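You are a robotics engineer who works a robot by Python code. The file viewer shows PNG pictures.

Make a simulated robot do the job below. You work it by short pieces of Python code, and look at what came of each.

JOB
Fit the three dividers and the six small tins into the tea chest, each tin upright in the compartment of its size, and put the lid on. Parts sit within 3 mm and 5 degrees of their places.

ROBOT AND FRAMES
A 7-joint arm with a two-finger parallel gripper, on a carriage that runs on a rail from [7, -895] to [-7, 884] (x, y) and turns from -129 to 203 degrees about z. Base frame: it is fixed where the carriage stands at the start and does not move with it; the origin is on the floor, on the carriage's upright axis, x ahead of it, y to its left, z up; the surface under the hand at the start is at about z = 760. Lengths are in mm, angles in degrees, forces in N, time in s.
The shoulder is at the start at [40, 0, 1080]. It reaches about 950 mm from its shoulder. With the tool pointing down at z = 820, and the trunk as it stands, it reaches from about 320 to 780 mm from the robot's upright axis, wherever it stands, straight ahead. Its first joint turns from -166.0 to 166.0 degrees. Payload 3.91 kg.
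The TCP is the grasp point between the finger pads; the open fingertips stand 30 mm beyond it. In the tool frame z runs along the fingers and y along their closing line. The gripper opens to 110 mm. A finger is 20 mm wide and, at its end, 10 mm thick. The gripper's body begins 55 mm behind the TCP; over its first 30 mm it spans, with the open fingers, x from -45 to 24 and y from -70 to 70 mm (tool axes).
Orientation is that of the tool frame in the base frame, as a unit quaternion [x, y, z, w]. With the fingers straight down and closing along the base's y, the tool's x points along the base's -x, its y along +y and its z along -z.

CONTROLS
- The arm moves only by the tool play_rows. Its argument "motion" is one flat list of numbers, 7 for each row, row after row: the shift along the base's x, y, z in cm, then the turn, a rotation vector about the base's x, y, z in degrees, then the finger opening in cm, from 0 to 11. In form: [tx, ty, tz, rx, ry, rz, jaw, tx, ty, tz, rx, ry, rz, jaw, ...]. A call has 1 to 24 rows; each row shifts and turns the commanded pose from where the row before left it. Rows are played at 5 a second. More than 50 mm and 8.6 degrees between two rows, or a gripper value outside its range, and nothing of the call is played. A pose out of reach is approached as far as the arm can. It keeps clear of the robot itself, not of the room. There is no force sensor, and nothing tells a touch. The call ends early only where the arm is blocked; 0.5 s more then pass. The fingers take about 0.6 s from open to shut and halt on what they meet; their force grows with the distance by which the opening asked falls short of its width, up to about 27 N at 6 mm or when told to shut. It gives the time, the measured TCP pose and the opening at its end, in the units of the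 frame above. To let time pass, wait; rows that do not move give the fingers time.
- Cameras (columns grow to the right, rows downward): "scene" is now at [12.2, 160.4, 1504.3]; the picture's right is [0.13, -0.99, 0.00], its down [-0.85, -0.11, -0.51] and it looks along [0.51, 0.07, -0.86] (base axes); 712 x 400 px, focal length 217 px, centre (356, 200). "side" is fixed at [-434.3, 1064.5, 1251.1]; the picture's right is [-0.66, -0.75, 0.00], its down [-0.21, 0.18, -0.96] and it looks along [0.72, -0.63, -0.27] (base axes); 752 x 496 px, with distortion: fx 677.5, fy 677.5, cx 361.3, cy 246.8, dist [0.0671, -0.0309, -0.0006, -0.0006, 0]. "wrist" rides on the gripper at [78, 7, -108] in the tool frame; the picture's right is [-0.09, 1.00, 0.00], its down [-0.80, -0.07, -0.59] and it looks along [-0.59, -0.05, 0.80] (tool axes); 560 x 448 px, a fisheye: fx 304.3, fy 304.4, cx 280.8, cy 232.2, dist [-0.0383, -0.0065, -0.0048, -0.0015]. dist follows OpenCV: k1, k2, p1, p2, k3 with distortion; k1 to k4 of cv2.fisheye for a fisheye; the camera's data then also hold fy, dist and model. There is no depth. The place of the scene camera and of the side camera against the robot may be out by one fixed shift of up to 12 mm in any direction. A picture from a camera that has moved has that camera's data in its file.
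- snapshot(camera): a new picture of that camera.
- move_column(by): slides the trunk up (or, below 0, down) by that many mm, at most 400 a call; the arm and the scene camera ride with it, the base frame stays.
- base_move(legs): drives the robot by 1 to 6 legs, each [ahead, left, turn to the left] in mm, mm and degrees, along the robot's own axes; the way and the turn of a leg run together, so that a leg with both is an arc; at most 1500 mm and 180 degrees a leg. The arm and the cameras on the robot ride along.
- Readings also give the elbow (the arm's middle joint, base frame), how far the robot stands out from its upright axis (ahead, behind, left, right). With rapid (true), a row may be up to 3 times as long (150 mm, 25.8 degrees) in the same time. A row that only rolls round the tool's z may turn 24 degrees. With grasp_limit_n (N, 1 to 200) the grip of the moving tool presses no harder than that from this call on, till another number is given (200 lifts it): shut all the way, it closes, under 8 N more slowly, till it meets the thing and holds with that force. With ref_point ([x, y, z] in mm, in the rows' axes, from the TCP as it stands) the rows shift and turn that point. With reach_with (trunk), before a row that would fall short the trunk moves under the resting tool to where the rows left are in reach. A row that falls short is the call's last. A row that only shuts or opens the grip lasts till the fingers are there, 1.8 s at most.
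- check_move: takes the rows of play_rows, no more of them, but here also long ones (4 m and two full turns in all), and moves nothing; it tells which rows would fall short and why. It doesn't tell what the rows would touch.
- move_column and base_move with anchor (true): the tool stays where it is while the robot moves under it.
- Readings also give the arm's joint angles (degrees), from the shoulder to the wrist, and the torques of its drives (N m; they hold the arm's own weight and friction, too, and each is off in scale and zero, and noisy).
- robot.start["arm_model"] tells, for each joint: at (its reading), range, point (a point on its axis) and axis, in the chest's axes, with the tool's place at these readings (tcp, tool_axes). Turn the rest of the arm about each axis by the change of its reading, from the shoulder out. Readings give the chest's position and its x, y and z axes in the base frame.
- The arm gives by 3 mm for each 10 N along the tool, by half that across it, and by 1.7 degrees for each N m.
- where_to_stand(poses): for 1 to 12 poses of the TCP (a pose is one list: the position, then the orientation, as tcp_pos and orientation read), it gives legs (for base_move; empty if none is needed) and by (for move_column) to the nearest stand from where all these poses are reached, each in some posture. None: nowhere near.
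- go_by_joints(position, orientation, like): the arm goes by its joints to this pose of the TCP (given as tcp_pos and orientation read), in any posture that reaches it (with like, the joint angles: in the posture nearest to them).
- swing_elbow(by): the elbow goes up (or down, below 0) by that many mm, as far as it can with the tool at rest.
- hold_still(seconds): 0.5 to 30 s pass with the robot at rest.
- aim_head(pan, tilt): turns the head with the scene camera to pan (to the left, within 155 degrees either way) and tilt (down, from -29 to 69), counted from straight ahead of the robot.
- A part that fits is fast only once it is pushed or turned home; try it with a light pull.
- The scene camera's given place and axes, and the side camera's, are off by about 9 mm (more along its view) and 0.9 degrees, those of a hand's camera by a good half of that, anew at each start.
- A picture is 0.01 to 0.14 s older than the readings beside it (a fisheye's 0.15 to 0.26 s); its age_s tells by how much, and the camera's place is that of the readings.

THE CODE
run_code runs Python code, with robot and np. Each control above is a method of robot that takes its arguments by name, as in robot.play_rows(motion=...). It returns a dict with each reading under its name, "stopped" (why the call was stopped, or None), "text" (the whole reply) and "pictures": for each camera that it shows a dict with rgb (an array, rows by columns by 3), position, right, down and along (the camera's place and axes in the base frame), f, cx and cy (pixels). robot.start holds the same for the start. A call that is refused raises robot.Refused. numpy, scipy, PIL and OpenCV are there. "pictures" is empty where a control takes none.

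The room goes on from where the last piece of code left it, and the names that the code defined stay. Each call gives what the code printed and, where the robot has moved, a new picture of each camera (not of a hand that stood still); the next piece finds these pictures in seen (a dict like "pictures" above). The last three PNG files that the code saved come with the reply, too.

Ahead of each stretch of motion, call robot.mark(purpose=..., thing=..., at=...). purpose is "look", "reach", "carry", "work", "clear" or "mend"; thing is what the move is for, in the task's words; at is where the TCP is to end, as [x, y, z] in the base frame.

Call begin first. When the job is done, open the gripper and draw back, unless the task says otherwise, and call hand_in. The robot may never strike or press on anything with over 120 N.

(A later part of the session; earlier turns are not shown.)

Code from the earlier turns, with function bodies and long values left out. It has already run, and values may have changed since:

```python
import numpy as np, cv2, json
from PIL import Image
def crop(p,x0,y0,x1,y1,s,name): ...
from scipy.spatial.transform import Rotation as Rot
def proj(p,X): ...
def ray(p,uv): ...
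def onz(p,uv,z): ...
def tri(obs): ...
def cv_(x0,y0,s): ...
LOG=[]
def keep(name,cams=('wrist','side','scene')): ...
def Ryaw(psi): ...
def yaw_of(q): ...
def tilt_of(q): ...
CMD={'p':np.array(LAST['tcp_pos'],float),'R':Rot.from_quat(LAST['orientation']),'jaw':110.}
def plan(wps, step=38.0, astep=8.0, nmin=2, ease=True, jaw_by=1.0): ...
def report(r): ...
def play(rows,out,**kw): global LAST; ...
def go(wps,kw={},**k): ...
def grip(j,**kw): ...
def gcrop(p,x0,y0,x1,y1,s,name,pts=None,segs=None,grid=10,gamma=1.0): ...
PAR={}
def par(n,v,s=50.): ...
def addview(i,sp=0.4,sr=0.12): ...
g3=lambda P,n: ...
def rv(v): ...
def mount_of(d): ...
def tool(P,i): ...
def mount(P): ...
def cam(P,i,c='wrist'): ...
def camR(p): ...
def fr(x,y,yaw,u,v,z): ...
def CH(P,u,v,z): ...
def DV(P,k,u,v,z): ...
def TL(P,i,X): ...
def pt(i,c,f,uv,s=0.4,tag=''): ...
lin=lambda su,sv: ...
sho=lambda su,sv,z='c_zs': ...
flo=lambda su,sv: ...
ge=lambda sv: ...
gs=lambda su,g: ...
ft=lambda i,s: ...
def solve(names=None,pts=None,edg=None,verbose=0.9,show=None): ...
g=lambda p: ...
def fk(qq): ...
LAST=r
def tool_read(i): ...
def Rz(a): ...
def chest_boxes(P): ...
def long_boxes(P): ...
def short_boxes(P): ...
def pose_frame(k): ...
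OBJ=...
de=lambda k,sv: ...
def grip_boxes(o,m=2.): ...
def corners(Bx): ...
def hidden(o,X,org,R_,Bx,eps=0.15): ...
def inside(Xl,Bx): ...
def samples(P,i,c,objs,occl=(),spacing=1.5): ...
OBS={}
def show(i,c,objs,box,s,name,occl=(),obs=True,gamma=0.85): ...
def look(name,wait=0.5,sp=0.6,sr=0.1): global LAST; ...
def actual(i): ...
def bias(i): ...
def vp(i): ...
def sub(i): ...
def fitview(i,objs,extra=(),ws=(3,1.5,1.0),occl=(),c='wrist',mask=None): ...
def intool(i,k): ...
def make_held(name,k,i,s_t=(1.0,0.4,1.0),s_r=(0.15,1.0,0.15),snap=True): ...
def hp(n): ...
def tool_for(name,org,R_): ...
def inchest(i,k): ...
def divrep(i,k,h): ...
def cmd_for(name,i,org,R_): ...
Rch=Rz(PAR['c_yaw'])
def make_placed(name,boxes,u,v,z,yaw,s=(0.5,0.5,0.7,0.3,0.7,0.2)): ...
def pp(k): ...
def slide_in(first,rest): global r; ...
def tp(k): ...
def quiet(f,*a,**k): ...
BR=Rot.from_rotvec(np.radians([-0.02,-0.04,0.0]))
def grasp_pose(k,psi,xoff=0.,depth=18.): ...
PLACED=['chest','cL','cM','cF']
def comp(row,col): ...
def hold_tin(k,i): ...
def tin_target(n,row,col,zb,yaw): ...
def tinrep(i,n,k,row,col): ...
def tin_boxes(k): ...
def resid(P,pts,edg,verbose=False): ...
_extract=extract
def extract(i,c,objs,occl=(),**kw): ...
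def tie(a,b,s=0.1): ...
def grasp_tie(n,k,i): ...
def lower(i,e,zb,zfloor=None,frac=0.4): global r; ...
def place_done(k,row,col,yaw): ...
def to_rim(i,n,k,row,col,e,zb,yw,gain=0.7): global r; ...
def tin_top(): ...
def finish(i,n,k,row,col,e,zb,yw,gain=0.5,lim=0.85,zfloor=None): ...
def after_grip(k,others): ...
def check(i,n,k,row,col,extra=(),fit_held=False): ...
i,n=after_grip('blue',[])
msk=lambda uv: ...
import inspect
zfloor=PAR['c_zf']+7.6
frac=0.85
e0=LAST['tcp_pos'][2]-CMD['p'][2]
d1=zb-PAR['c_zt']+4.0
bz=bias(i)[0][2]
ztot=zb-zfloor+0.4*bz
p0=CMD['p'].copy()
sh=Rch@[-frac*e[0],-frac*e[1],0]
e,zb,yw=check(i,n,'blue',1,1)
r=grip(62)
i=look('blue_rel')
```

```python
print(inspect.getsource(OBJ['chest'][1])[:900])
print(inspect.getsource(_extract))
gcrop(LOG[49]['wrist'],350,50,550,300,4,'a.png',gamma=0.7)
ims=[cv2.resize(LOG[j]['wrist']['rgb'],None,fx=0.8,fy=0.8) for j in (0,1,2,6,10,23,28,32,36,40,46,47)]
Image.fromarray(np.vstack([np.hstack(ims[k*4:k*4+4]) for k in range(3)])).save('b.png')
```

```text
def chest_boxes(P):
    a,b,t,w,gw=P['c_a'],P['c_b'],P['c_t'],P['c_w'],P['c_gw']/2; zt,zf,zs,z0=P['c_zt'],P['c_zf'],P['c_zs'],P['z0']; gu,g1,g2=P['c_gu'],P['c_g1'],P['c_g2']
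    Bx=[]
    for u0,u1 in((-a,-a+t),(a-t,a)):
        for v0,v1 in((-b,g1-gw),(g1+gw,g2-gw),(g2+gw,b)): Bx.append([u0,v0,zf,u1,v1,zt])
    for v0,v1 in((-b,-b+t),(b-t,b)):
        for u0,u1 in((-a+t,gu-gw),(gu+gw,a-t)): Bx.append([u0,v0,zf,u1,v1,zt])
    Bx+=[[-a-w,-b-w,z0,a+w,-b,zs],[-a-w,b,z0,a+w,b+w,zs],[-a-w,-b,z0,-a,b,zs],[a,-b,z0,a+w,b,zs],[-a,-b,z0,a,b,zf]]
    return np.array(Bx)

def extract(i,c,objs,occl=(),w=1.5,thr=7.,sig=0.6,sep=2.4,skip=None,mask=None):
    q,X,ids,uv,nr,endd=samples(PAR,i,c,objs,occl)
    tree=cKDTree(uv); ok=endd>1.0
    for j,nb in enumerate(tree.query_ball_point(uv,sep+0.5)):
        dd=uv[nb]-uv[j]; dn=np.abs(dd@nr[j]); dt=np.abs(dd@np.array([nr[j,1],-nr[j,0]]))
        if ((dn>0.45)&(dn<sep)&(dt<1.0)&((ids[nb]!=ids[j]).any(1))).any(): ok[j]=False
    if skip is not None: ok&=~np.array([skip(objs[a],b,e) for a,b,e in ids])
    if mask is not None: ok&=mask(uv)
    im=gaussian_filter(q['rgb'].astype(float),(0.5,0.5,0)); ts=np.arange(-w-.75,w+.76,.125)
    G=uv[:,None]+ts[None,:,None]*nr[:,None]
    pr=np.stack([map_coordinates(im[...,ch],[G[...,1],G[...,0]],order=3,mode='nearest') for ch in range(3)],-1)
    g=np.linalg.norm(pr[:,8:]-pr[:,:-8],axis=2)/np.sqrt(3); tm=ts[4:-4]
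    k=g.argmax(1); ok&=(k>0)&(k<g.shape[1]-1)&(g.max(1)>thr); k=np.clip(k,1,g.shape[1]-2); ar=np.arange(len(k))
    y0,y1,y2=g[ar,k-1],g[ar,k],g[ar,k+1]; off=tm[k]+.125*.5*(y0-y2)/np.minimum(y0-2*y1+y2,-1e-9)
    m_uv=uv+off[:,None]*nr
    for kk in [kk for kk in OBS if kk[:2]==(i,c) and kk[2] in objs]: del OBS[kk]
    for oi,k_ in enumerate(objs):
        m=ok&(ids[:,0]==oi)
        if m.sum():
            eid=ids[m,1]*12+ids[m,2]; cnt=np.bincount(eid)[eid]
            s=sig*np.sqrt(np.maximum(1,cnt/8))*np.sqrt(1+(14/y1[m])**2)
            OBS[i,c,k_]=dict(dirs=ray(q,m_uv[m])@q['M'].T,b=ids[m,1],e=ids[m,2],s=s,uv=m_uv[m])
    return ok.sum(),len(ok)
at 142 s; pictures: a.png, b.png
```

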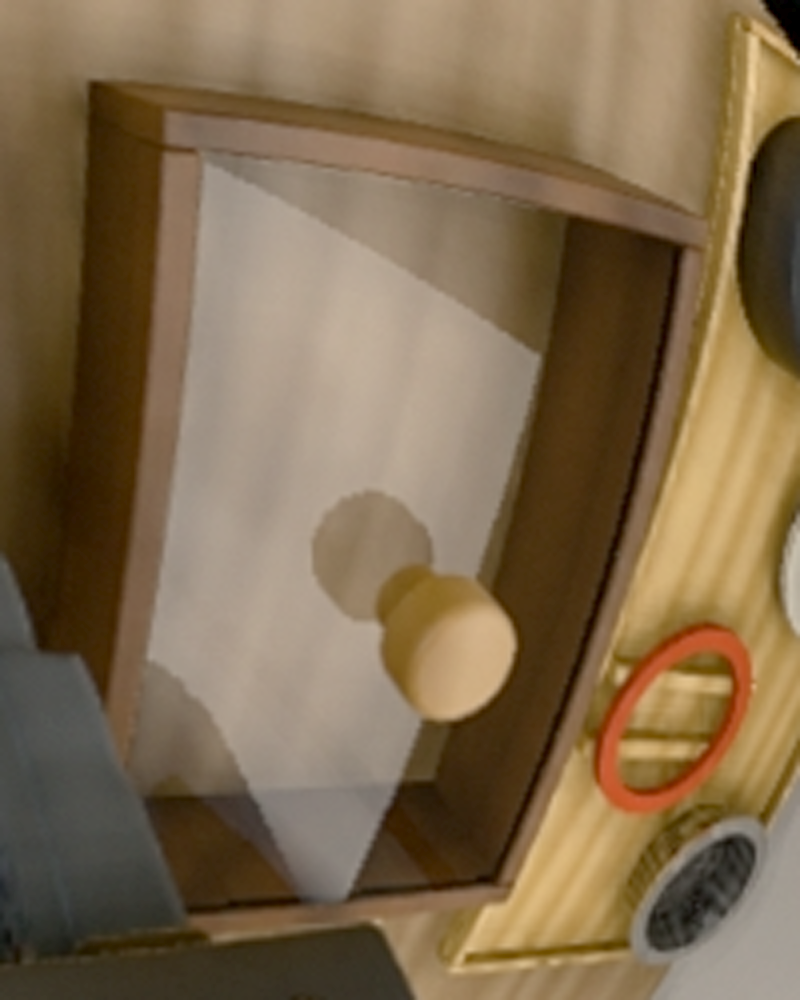

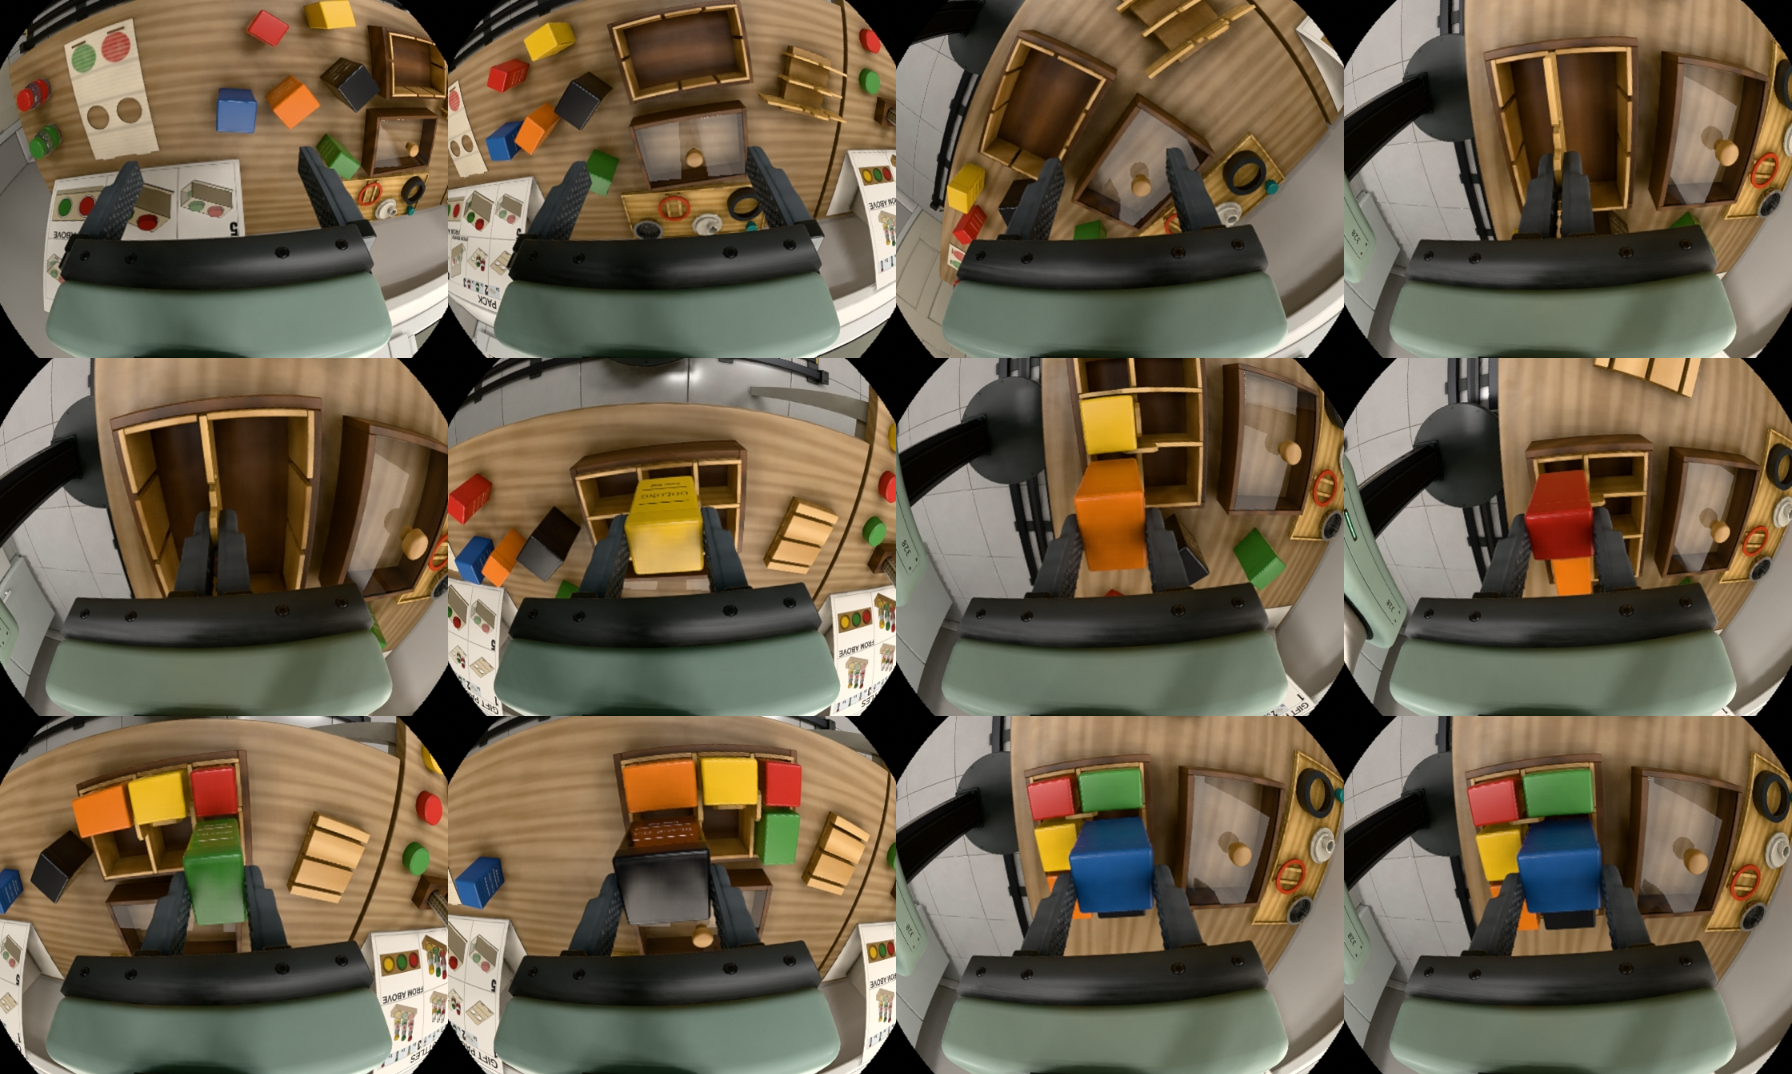

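```python
q=cam(PAR,49)
b0=onz(q,np.array([[372.1,69.7]]),PAR['zT'])[0]; print('bottom corner',b0)
for z in (800,803,806,809):
    T=onz(q,np.array([[390.6,77.6],[526.6,105.1],[475.4,274.1]]),z); print(z,T[:,:2].ravel(),np.linalg.norm(T[1]-T[0]),np.linalg.norm(T[2]-T[1]),np.degrees(np.arctan2(*(T[1]-T[0])[1::-1])),(T[0]+T[2])[:2]/2)
```

```text
bottom corner [515.02 487.11 760.25]
800 [515.85 486.38 642.75 498.42 657.29 319.83] 127.47244007484313 179.18916646444742 5.423386985568093 [586.57 403.1 ]
803 [514.74 486.6  639.6  498.45 653.9  322.73] 125.4229203427258 176.30813796734694 5.423386985568093 [584.32 404.66]
806 [513.63 486.82 636.45 498.48 650.52 325.63] 123.37340061060837 173.42710947024642 5.423386985568071 [582.08 406.22]
809 [512.52 487.04 633.3  498.51 647.14 328.53] 121.32388087849093 170.54608097314593 5.423386985568076 [579.83 407.79]
at 142 s; pictures: none, as the robot has not moved
```

```python
par('l_x',585,3); par('l_y',404.3,3); par('l_yaw',5.4,2); par('l_a',62.8,1.5); par('l_b',89.3,1.5); par('l_w',7.5,1.5); par('l_h',42,3)
def lid_boxes(P):
    a,b,w,h=P['l_a'],P['l_b'],P['l_w'],P['l_h']
    return np.array([[-a,-b,0,a,-b+w,h],[-a,b-w,0,a,b,h],[-a,-b+w,0,-a+w,b-w,h],[a-w,-b+w,0,a,b-w,h]])
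OBJ['lid']=(lambda P,i:(np.array([P['l_x'],P['l_y'],P['zT']]),Rz(P['l_yaw'])),lid_boxes)
LV=[1,2,6,7,10,28,30,32,34,46,47,49]
print([j for j in LV if f'v{j}_tx' in PAR])
LN=['l_x','l_y','l_yaw','l_a','l_b','l_w','l_h']
def lidobs(): return {k:v for k,v in OBS.items() if k[2]=='lid'}
for w in (3,2,1.5,1.2):
    for j in LV: extract(j,'wrist',['lid'],occl=['chest'],w=w)
    solve(LN,[],lidobs(),verbose=(0.9 if w==1.2 else 0))
show(49,'wrist',['lid'],(350,50,550,300),4,'a.png',occl=['chest'],gamma=0.7)
show(1,'wrist',['lid'],None,4,'b.png',occl=['chest'],gamma=0.7)
show(28,'wrist',['lid'],None,4,'c.png',occl=['chest'],gamma=0.7)
```

```text
[1, 2, 6, 7, 10, 28, 30, 32, 34, 46, 47, 49]
rms 0.5885177270858294 n 8442 its 2
l_x=585.19(0.07)  l_y=404.95(0.05)  l_yaw=5.35(0.03)  l_a=62.25(0.05)  l_b=88.99(0.05)  l_w=6.52(0.05)  l_h=43.23(0.08)
rms 0.284743192417108 n 8470 its 1
l_x=585.53(0.07)  l_y=405.06(0.05)  l_yaw=5.39(0.03)  l_a=62.66(0.05)  l_b=89.10(0.05)  l_w=6.70(0.05)  l_h=43.36(0.08)
rms 0.2621415574664138 n 8571 its 1
l_x=585.60(0.07)  l_y=405.05(0.05)  l_yaw=5.40(0.03)  l_a=62.71(0.05)  l_b=89.11(0.05)  l_w=6.71(0.05)  l_h=43.32(0.08)
[1w lid n584 0.47] [2w lid n593 0.41] [6w lid n865 0.44] [7w lid n850 0.46] [10w lid n695 0.50] [28w lid n802 0.45] [30w lid n744 0.38] [32w lid n706 0.43] [34w lid n566 0.35] [46w lid n705 0.44] [47w lid n752 0.50] [49w lid n647 0.57] rms 0.24670309363123566 n 8509 its 1
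l_x=585.61(0.07)  l_y=405.04(0.05)  l_yaw=5.40(0.03)  l_a=62.71(0.05)  l_b=89.12(0.05)  l_w=6.72(0.05)  l_h=43.28(0.08)
box [350, 50, 550, 300] 4
box [217, 116, 382, 247] 8
box [392, 0, 536, 204] 6
at 142 s; pictures: a.png, b.png, c.png
```

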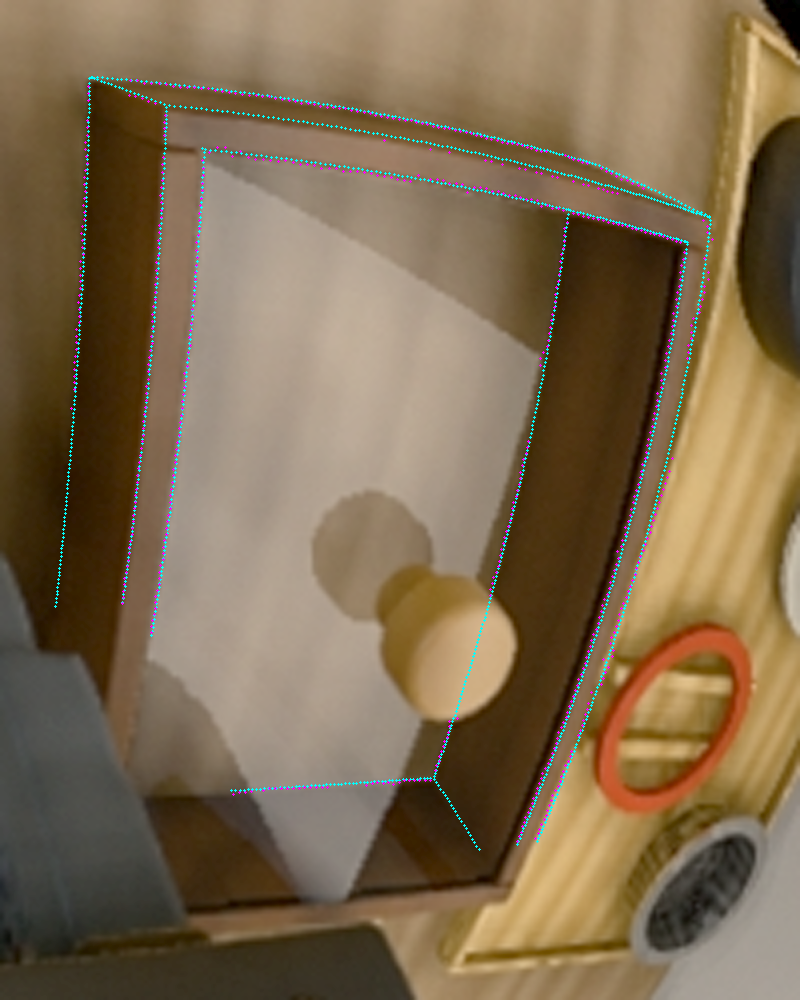

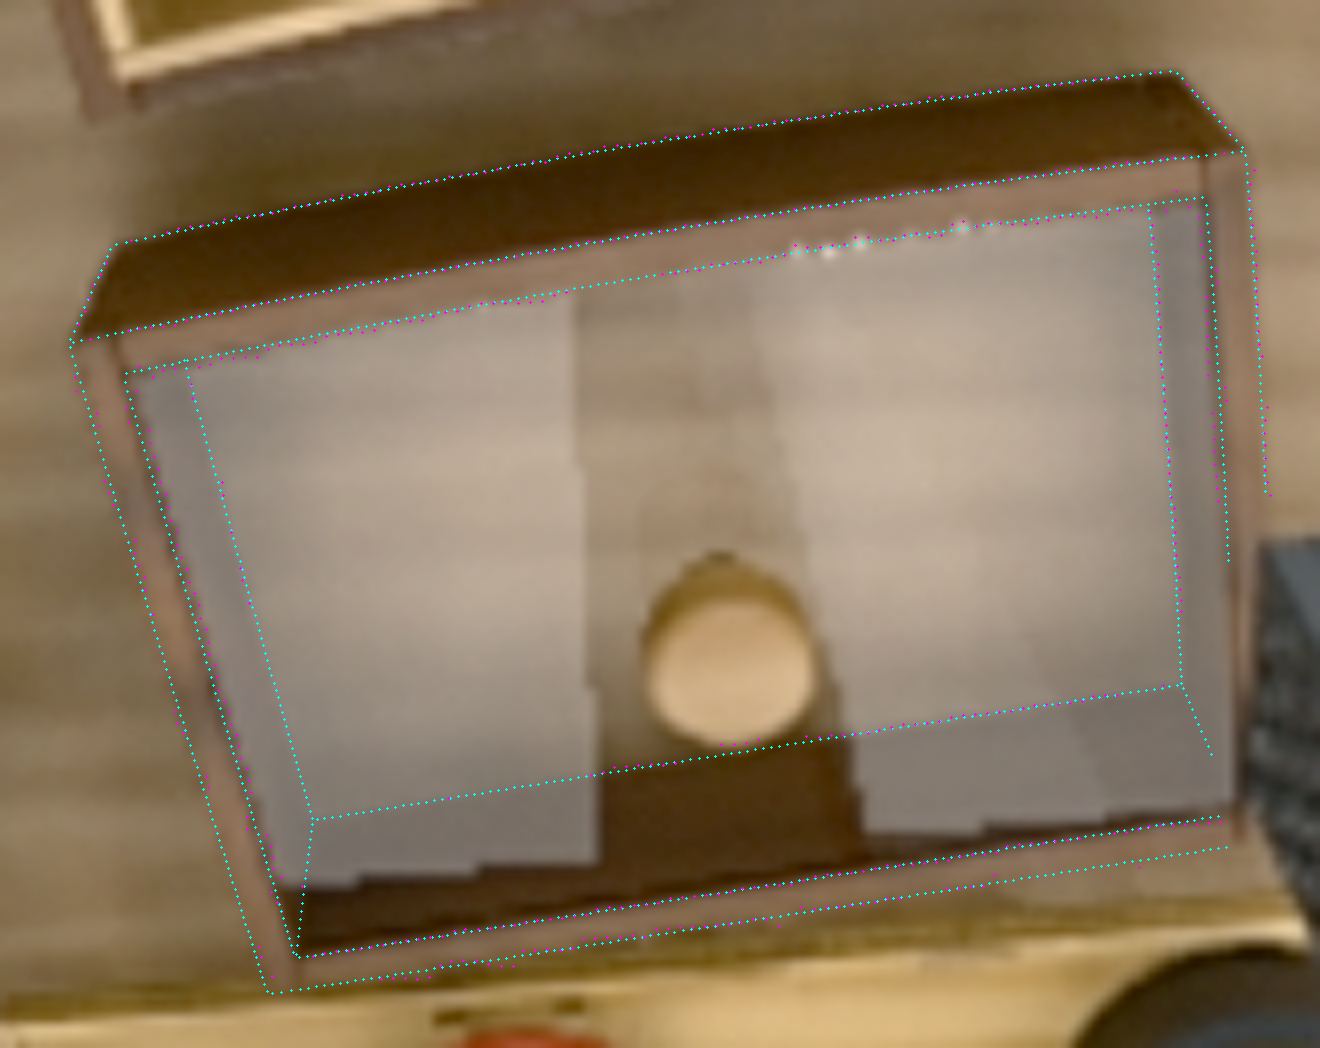

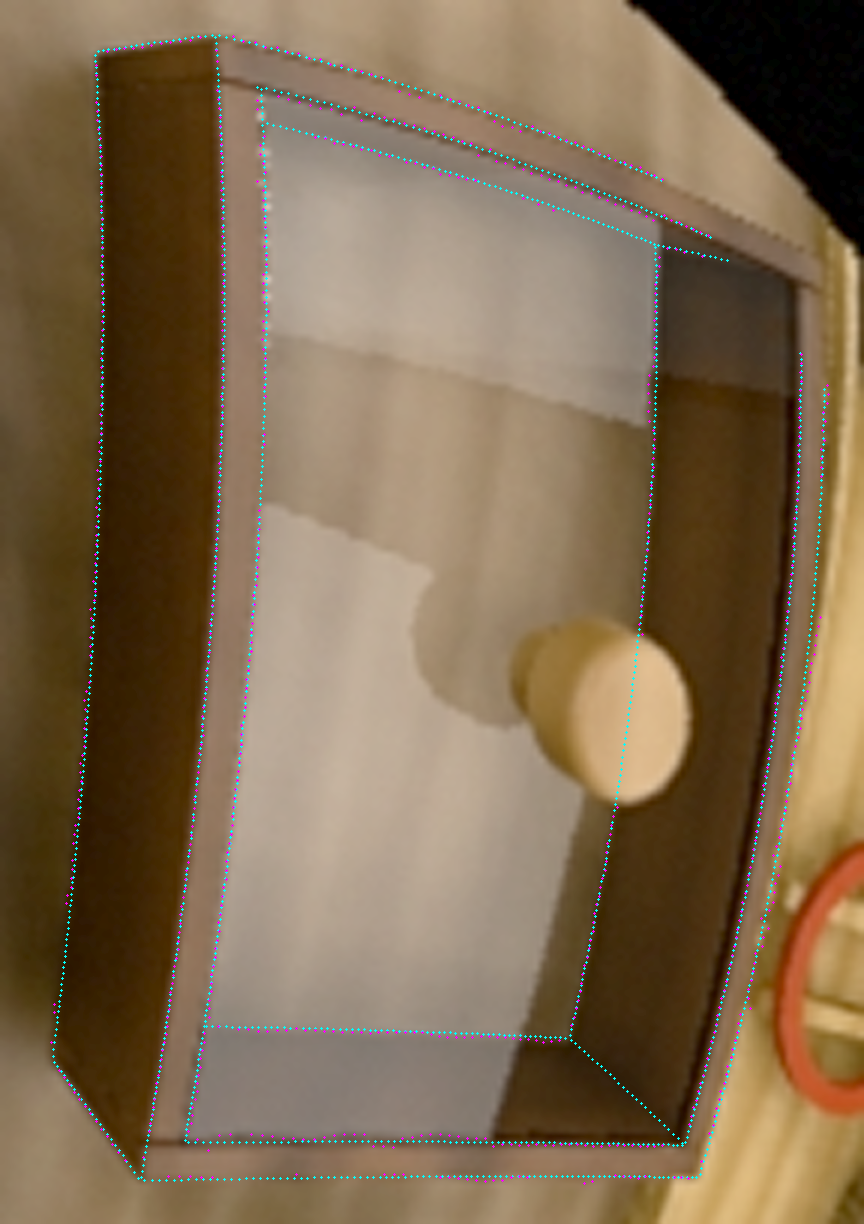

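```python
def circ(c,r,z,n=60):
    t=np.linspace(0,2*np.pi,n,endpoint=False); return np.c_[c[0]+r*np.cos(t),c[1]+r*np.sin(t),np.full(n,z)]
def knobshow(views,c,rings,s=10,half=26,name='a.png'):
    ims=[]
    for j,cn in views:
        q=cam(PAR,j,cn); uv=proj(q,np.array([[c[0],c[1],818.]]))[0]; x0,y0=int(uv[0]-half),int(uv[1]-half)
        im=gcrop(q,x0,y0,x0+2*half,y0+2*half,s,None,gamma=0.8)
        for r_,z in rings:
            for u,v in (proj(q,circ(c,r_,z))-[x0,y0]+.5)*s-.5: cv2.circle(im,(int(round(u)),int(round(v))),1,(0,255,255),-1)
        ims.append(im)
    while len(ims)%3: ims.append(ims[0]*0)
    Image.fromarray(np.vstack([np.hstack(ims[k:k+3]) for k in range(0,len(ims),3)])).save(name)
KC=(PAR['l_x'],PAR['l_y'])
knobshow([(1,'wrist'),(10,'wrist'),(28,'wrist'),(49,'wrist'),(2,'wrist'),(49,'side')],KC,[(12,828),(12,815),(7,803)])
```

```text
at 142 s; pictures: a.png
```

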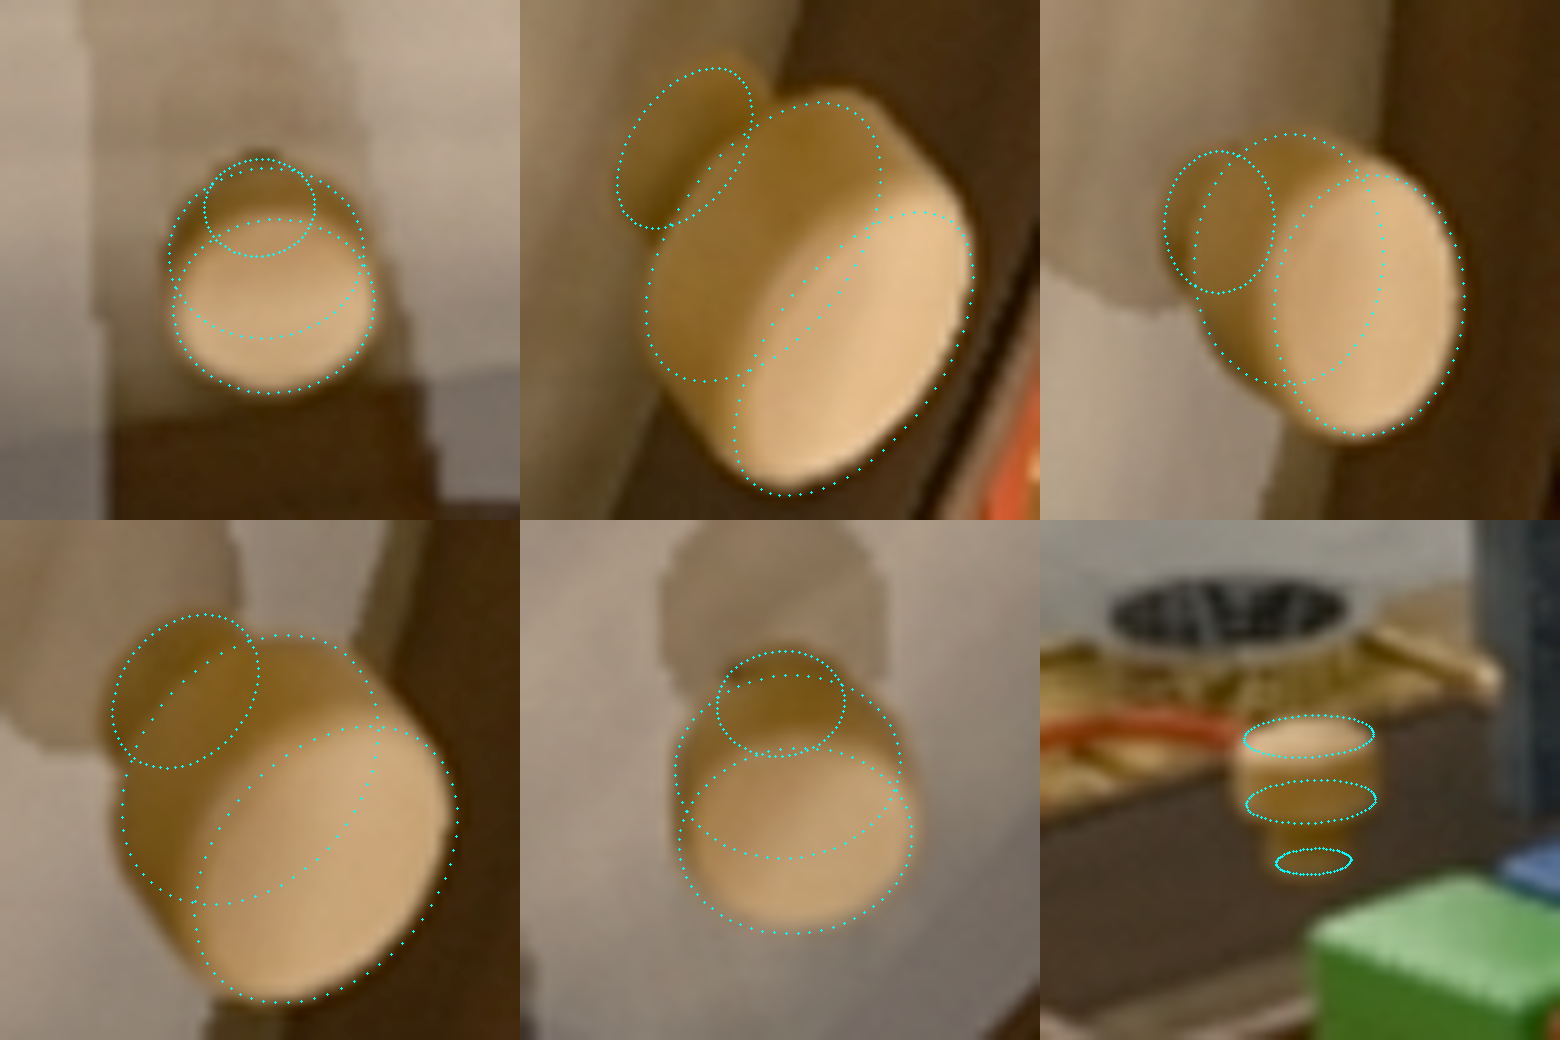

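```python
for j in (22,27,31,35,39,43,44,46,47,48): 
    try: print(j,LOG[j]['name'],np.round(LOG[j]['cmd']['p']),bias(j)[0],np.degrees(bias(j)[1].as_rotvec()))
    except Exception as ex: print(j,ex)
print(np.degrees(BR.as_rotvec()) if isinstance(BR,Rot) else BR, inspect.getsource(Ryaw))
```

```text
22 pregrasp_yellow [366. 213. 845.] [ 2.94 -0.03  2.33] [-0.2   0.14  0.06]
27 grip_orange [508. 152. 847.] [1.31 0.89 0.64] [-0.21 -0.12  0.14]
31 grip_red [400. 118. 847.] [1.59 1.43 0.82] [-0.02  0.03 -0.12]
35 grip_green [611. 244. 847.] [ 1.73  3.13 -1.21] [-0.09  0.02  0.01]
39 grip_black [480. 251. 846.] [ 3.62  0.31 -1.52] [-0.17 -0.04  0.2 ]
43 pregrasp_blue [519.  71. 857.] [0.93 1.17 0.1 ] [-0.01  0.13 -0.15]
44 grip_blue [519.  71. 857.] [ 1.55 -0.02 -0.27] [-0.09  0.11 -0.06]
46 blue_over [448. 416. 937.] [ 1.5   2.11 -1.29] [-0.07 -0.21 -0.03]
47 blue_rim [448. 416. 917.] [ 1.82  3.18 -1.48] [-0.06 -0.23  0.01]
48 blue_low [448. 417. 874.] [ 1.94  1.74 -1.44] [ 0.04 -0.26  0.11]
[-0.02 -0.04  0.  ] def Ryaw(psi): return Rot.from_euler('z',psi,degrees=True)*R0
at 142 s; pictures: none, as the robot has not moved
```

```python
K=np.array([PAR['l_x'],PAR['l_y'],838.5]); bb=np.array([2.0,2.0,-1.3])
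robot.mark(purpose="reach",thing="lid",at=[float(x) for x in K])
Rg=Rot.from_rotvec(np.radians([0,-0.15,0]))*Ryaw(PAR['l_yaw']-90+1.0)
p0=CMD['p'].copy()
r=go([(p0+[3,0,12],CMD['R'],62),(p0+[25,-1,18],CMD['R'],62),(K+bb+[-22,1,48],Rg,52),(K+bb+[-2,0,32],Rg,48),(K+bb,Rg,46)],step=26)
i=look('pregrasp_lid')
fitview(i,['lid'],occl=PLACED,ws=(3,2,1.2))
print('lid in tool',intool(i,'lid'),'bias',bias(i)[0],np.degrees(bias(i)[1].as_rotvec()))
show(i,'wrist',['lid'],(80,0,480,330),3,'a.png',occl=PLACED,obs=False)
gcrop(LOG[i]['side'],180,230,400,390,4,'b.png')
```

```text
t 144.6 stopped None tcp [587.2, 404.4, 835.5] yaw -83.27 tilt [0.14 0.33] open 46.5
   cmd [587.61 407.04 837.2 ] yaw -83.60 tilt [0.15 0.  ] err [-0.41 -2.64 -1.7 ] q [-2.5, 48.4, 7.9, 94.9, -9.4, 37.2, 98.4] tau [-0.4, -23.8, 0.33, -5.94, 0.1, -0.06, -0.08]
view 50 pregrasp_lid
t 145.1 stopped None tcp [587.2, 404.4, 835.7] yaw -83.27 tilt [0.14 0.33] open 46.5
   cmd [587.61 407.04 837.2 ] yaw -83.60 tilt [0.15 0.  ] err [-0.41 -2.64 -1.5 ] q [-2.5, 48.4, 7.9, 94.9, -9.4, 37.2, 98.4] tau [-1.05, -23.2, 0.13, -6.11, 0.07, -0.07, -0.09]
[50w lid n864 0.62] rms 0.2963382195772915 n 864 its 1
v50_tx=-0.44(0.13)  v50_ty=-0.50(0.09)  v50_tz=-0.22(0.15)  v50_rx=0.04(0.08)  v50_ry=0.06(0.10)  v50_rz=0.15(0.06)
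lid in tool (array([ 0.99, -1.07, 75.79]), array([[-0.02,  1.  ,  0.  ],
       [ 1.  ,  0.02,  0.  ],
       [ 0.  ,  0.01, -1.  ]])) bias [0.9  3.24 1.16] [-0.29 -0.09 -0.43]
box [80, 0, 480, 330] 3
at 145 s; pictures: scene, wrist, side, a.png, b.png
```

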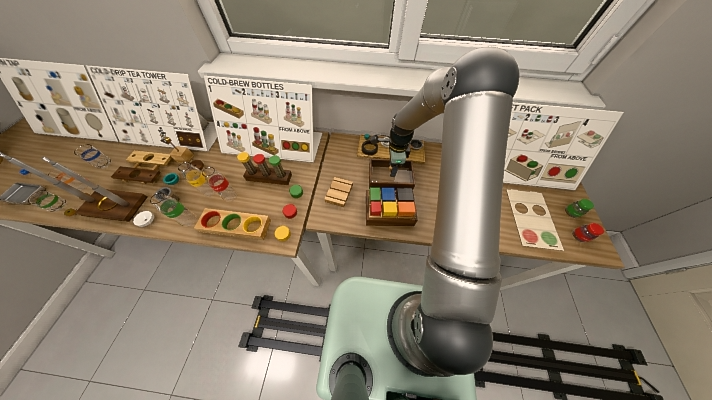

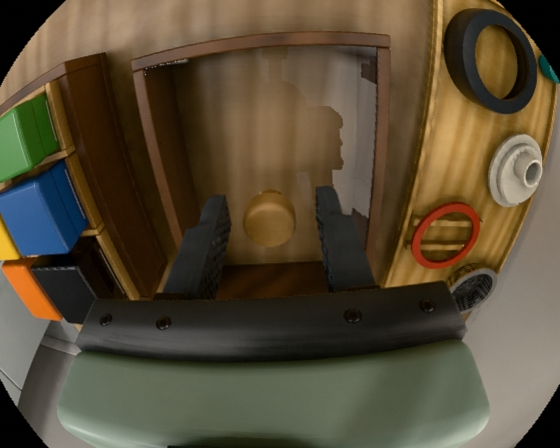

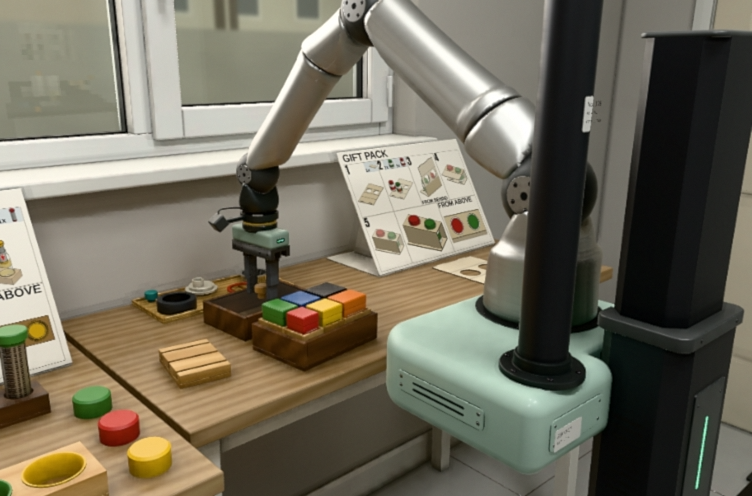

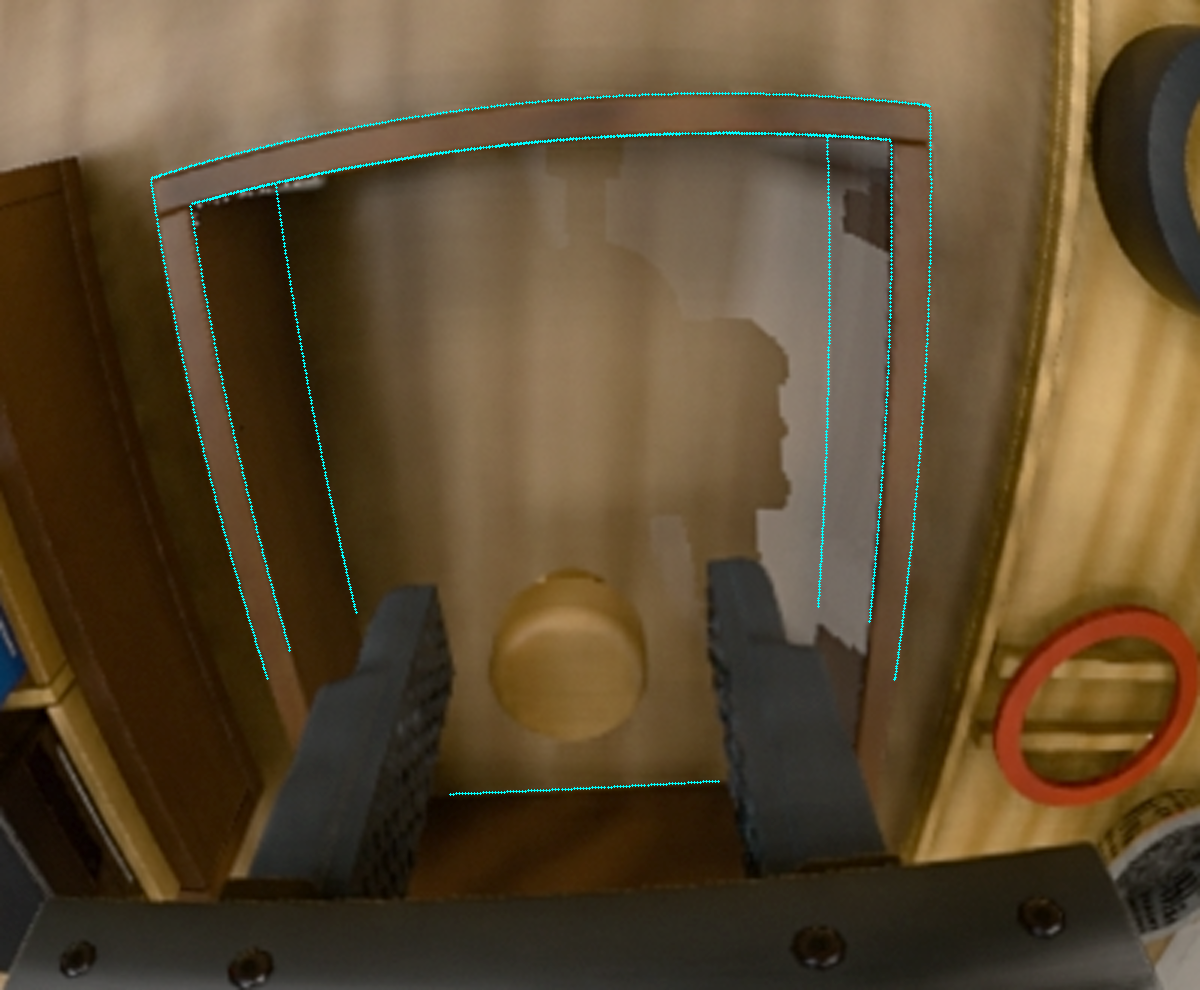

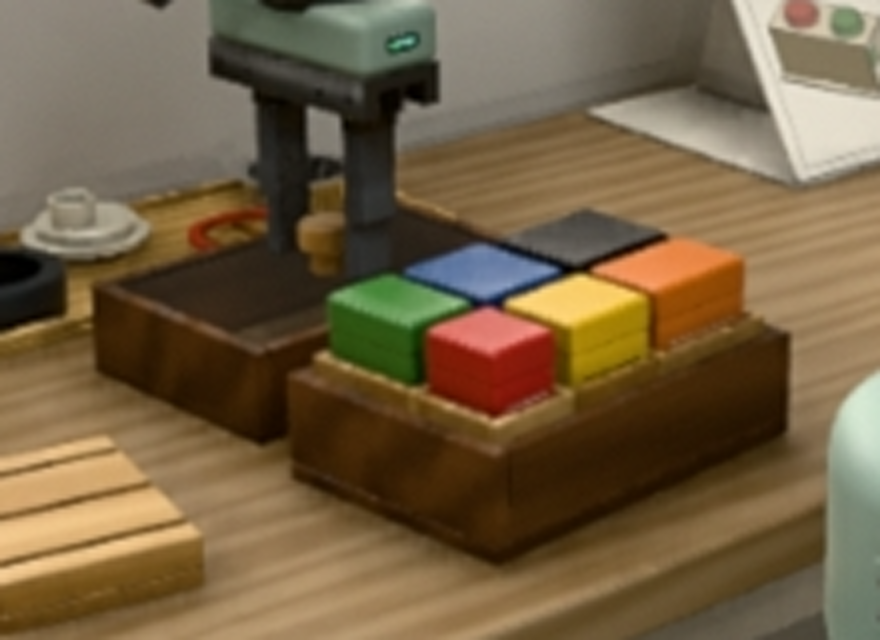

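```python
TN=['cyellow','corange','cred','cgreen','cblack','cblue']
sv={k:PAR[k] for k in PAR}
for w in (2.5,1.5,1.2):
    extract(50,'wrist',PLACED+['lid'],w=w); extract(49,'wrist',PLACED+['lid'],w=w); extract(50,'side',PLACED,occl=['lid'],w=w)
    ob={k:v for k,v in OBS.items() if k[0] in(49,50)}
    nm=vp(50)+vp(49)+[f'{t}_{a}' for t in TN for a in ('u','v','z','yaw')]
    if w==1.2: solve(nm,[],ob)
    else: quiet(solve,nm,[],ob,verbose=0)
show(50,'side',PLACED,(240,270,390,380),8,'a.png',obs=False)
show(50,'wrist',PLACED,(0,40,180,340),4,'b.png',obs=False)
print('lid in tool',intool(50,'lid'))
```

```text
[50w chest n462 0.82] [50w cM n9 0.39] [50w cF n24 0.62] [50w cyellow n1 0.18] [50w corange n38 0.08] [50w cgreen n27 0.55] [50w cblack n1 2.34] [50w cblue n19 0.46] [50w lid n856 0.62] [49w chest n280 0.32] [49w cL n8 0.65] [49w cM n3 0.19] [49w cF n11 0.95] [49w cyellow n2 0.56] [49w cred n31 0.37] [49w cgreen n77 0.59] [49w cblack n43 0.25] [49w cblue n47 0.57] [49w lid n697 0.50] [50s chest n192 0.30] [50s cyellow n8 0.07] [50s corange n13 0.22] [50s cred n17 0.72] [50s cgreen n6 0.62] [50s cblack n23 0.28] [50s cblue n10 0.87] rms 0.3889210760047583 n 2905 its 2
v50_tx=-0.64(0.10)  v50_ty=-0.46(0.08)  v50_tz=-0.19(0.12)  v50_rx=-0.02(0.06)  v50_ry=-0.03(0.07)  v50_rz=0.00(0.03)  v49_tx=-0.68(0.09)  v49_ty=-1.07(0.10)  v49_tz=-1.26(0.13)  v49_rx=0.05(0.07)  v49_ry=-0.05(0.05)  v49_rz=0.02(0.03)  cyellow_u=-29.04(0.53)  cyellow_v=10.16(0.61)  cyellow_z=27.61(0.45)  cyellow_yaw=90.34(1.40)  corange_u=-28.10(0.54)  corange_v=-47.18(0.48)  corange_z=27.38(0.30)  corange_yaw=0.25(1.15)  cred_u=-28.22(0.30)  cred_v=58.19(0.18)  cred_z=28.15(0.37)  cred_yaw=-0.76(0.72)  cgreen_u=25.25(0.11)  cgreen_v=59.79(0.11)  cgreen_z=30.34(0.34)  cgreen_yaw=-0.73(0.25)  cblack_u=24.00(0.18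)  cblack_v=-47.33(0.75)  cblack_z=27.53(0.31)  cblack_yaw=0.16(0.59)  cblue_u=23.77(0.13)  cblue_v=11.92(0.20)  cblue_z=29.69(0.19)  cblue_yaw=-0.75(0.47)
box [240, 270, 390, 380] 8
box [0, 40, 180, 340] 4
lid in tool (array([ 1.01, -0.98, 75.82]), array([[-0.02,  1.  ,  0.  ],
       [ 1.  ,  0.02,  0.  ],
       [ 0.  ,  0.  , -1.  ]]))
at 145 s; pictures: a.png, b.png
```

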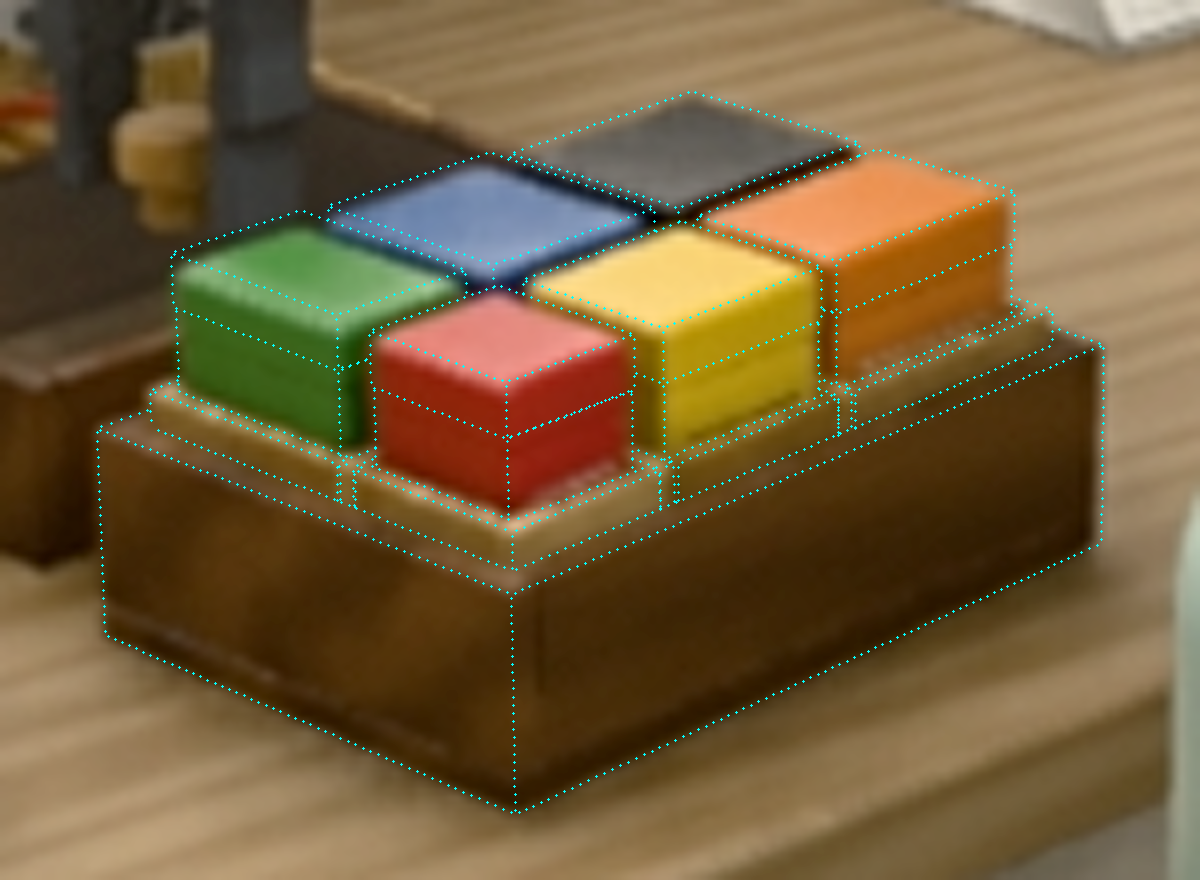

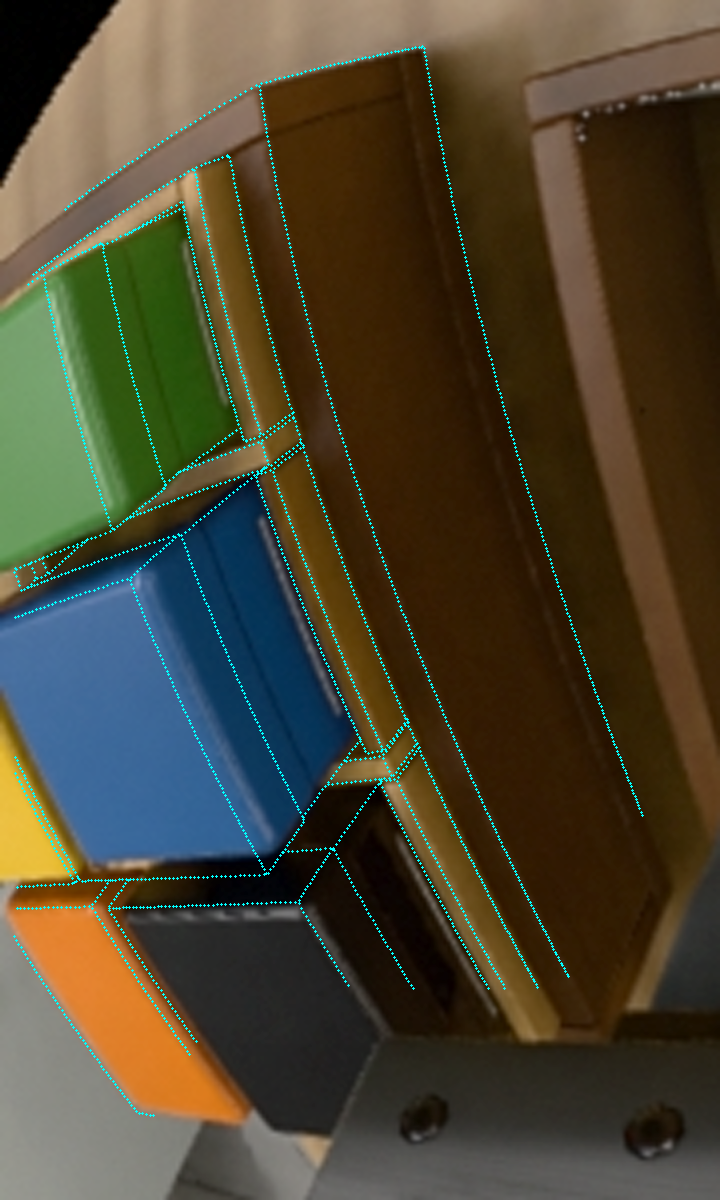

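```python
for t in TN:
    for a in ('u','v','z','yaw'): PAR[f'{t}_{a}']=sv[f'{t}_{a}']
    PAR[t+'_z']=27.2
show(50,'side',PLACED,(240,270,390,380),8,'a.png',obs=False)
show(50,'wrist',PLACED,(0,40,180,340),4,'b.png',obs=False)
```

```text
box [240, 270, 390, 380] 8
box [0, 40, 180, 340] 4
at 145 s; pictures: a.png, b.png
```

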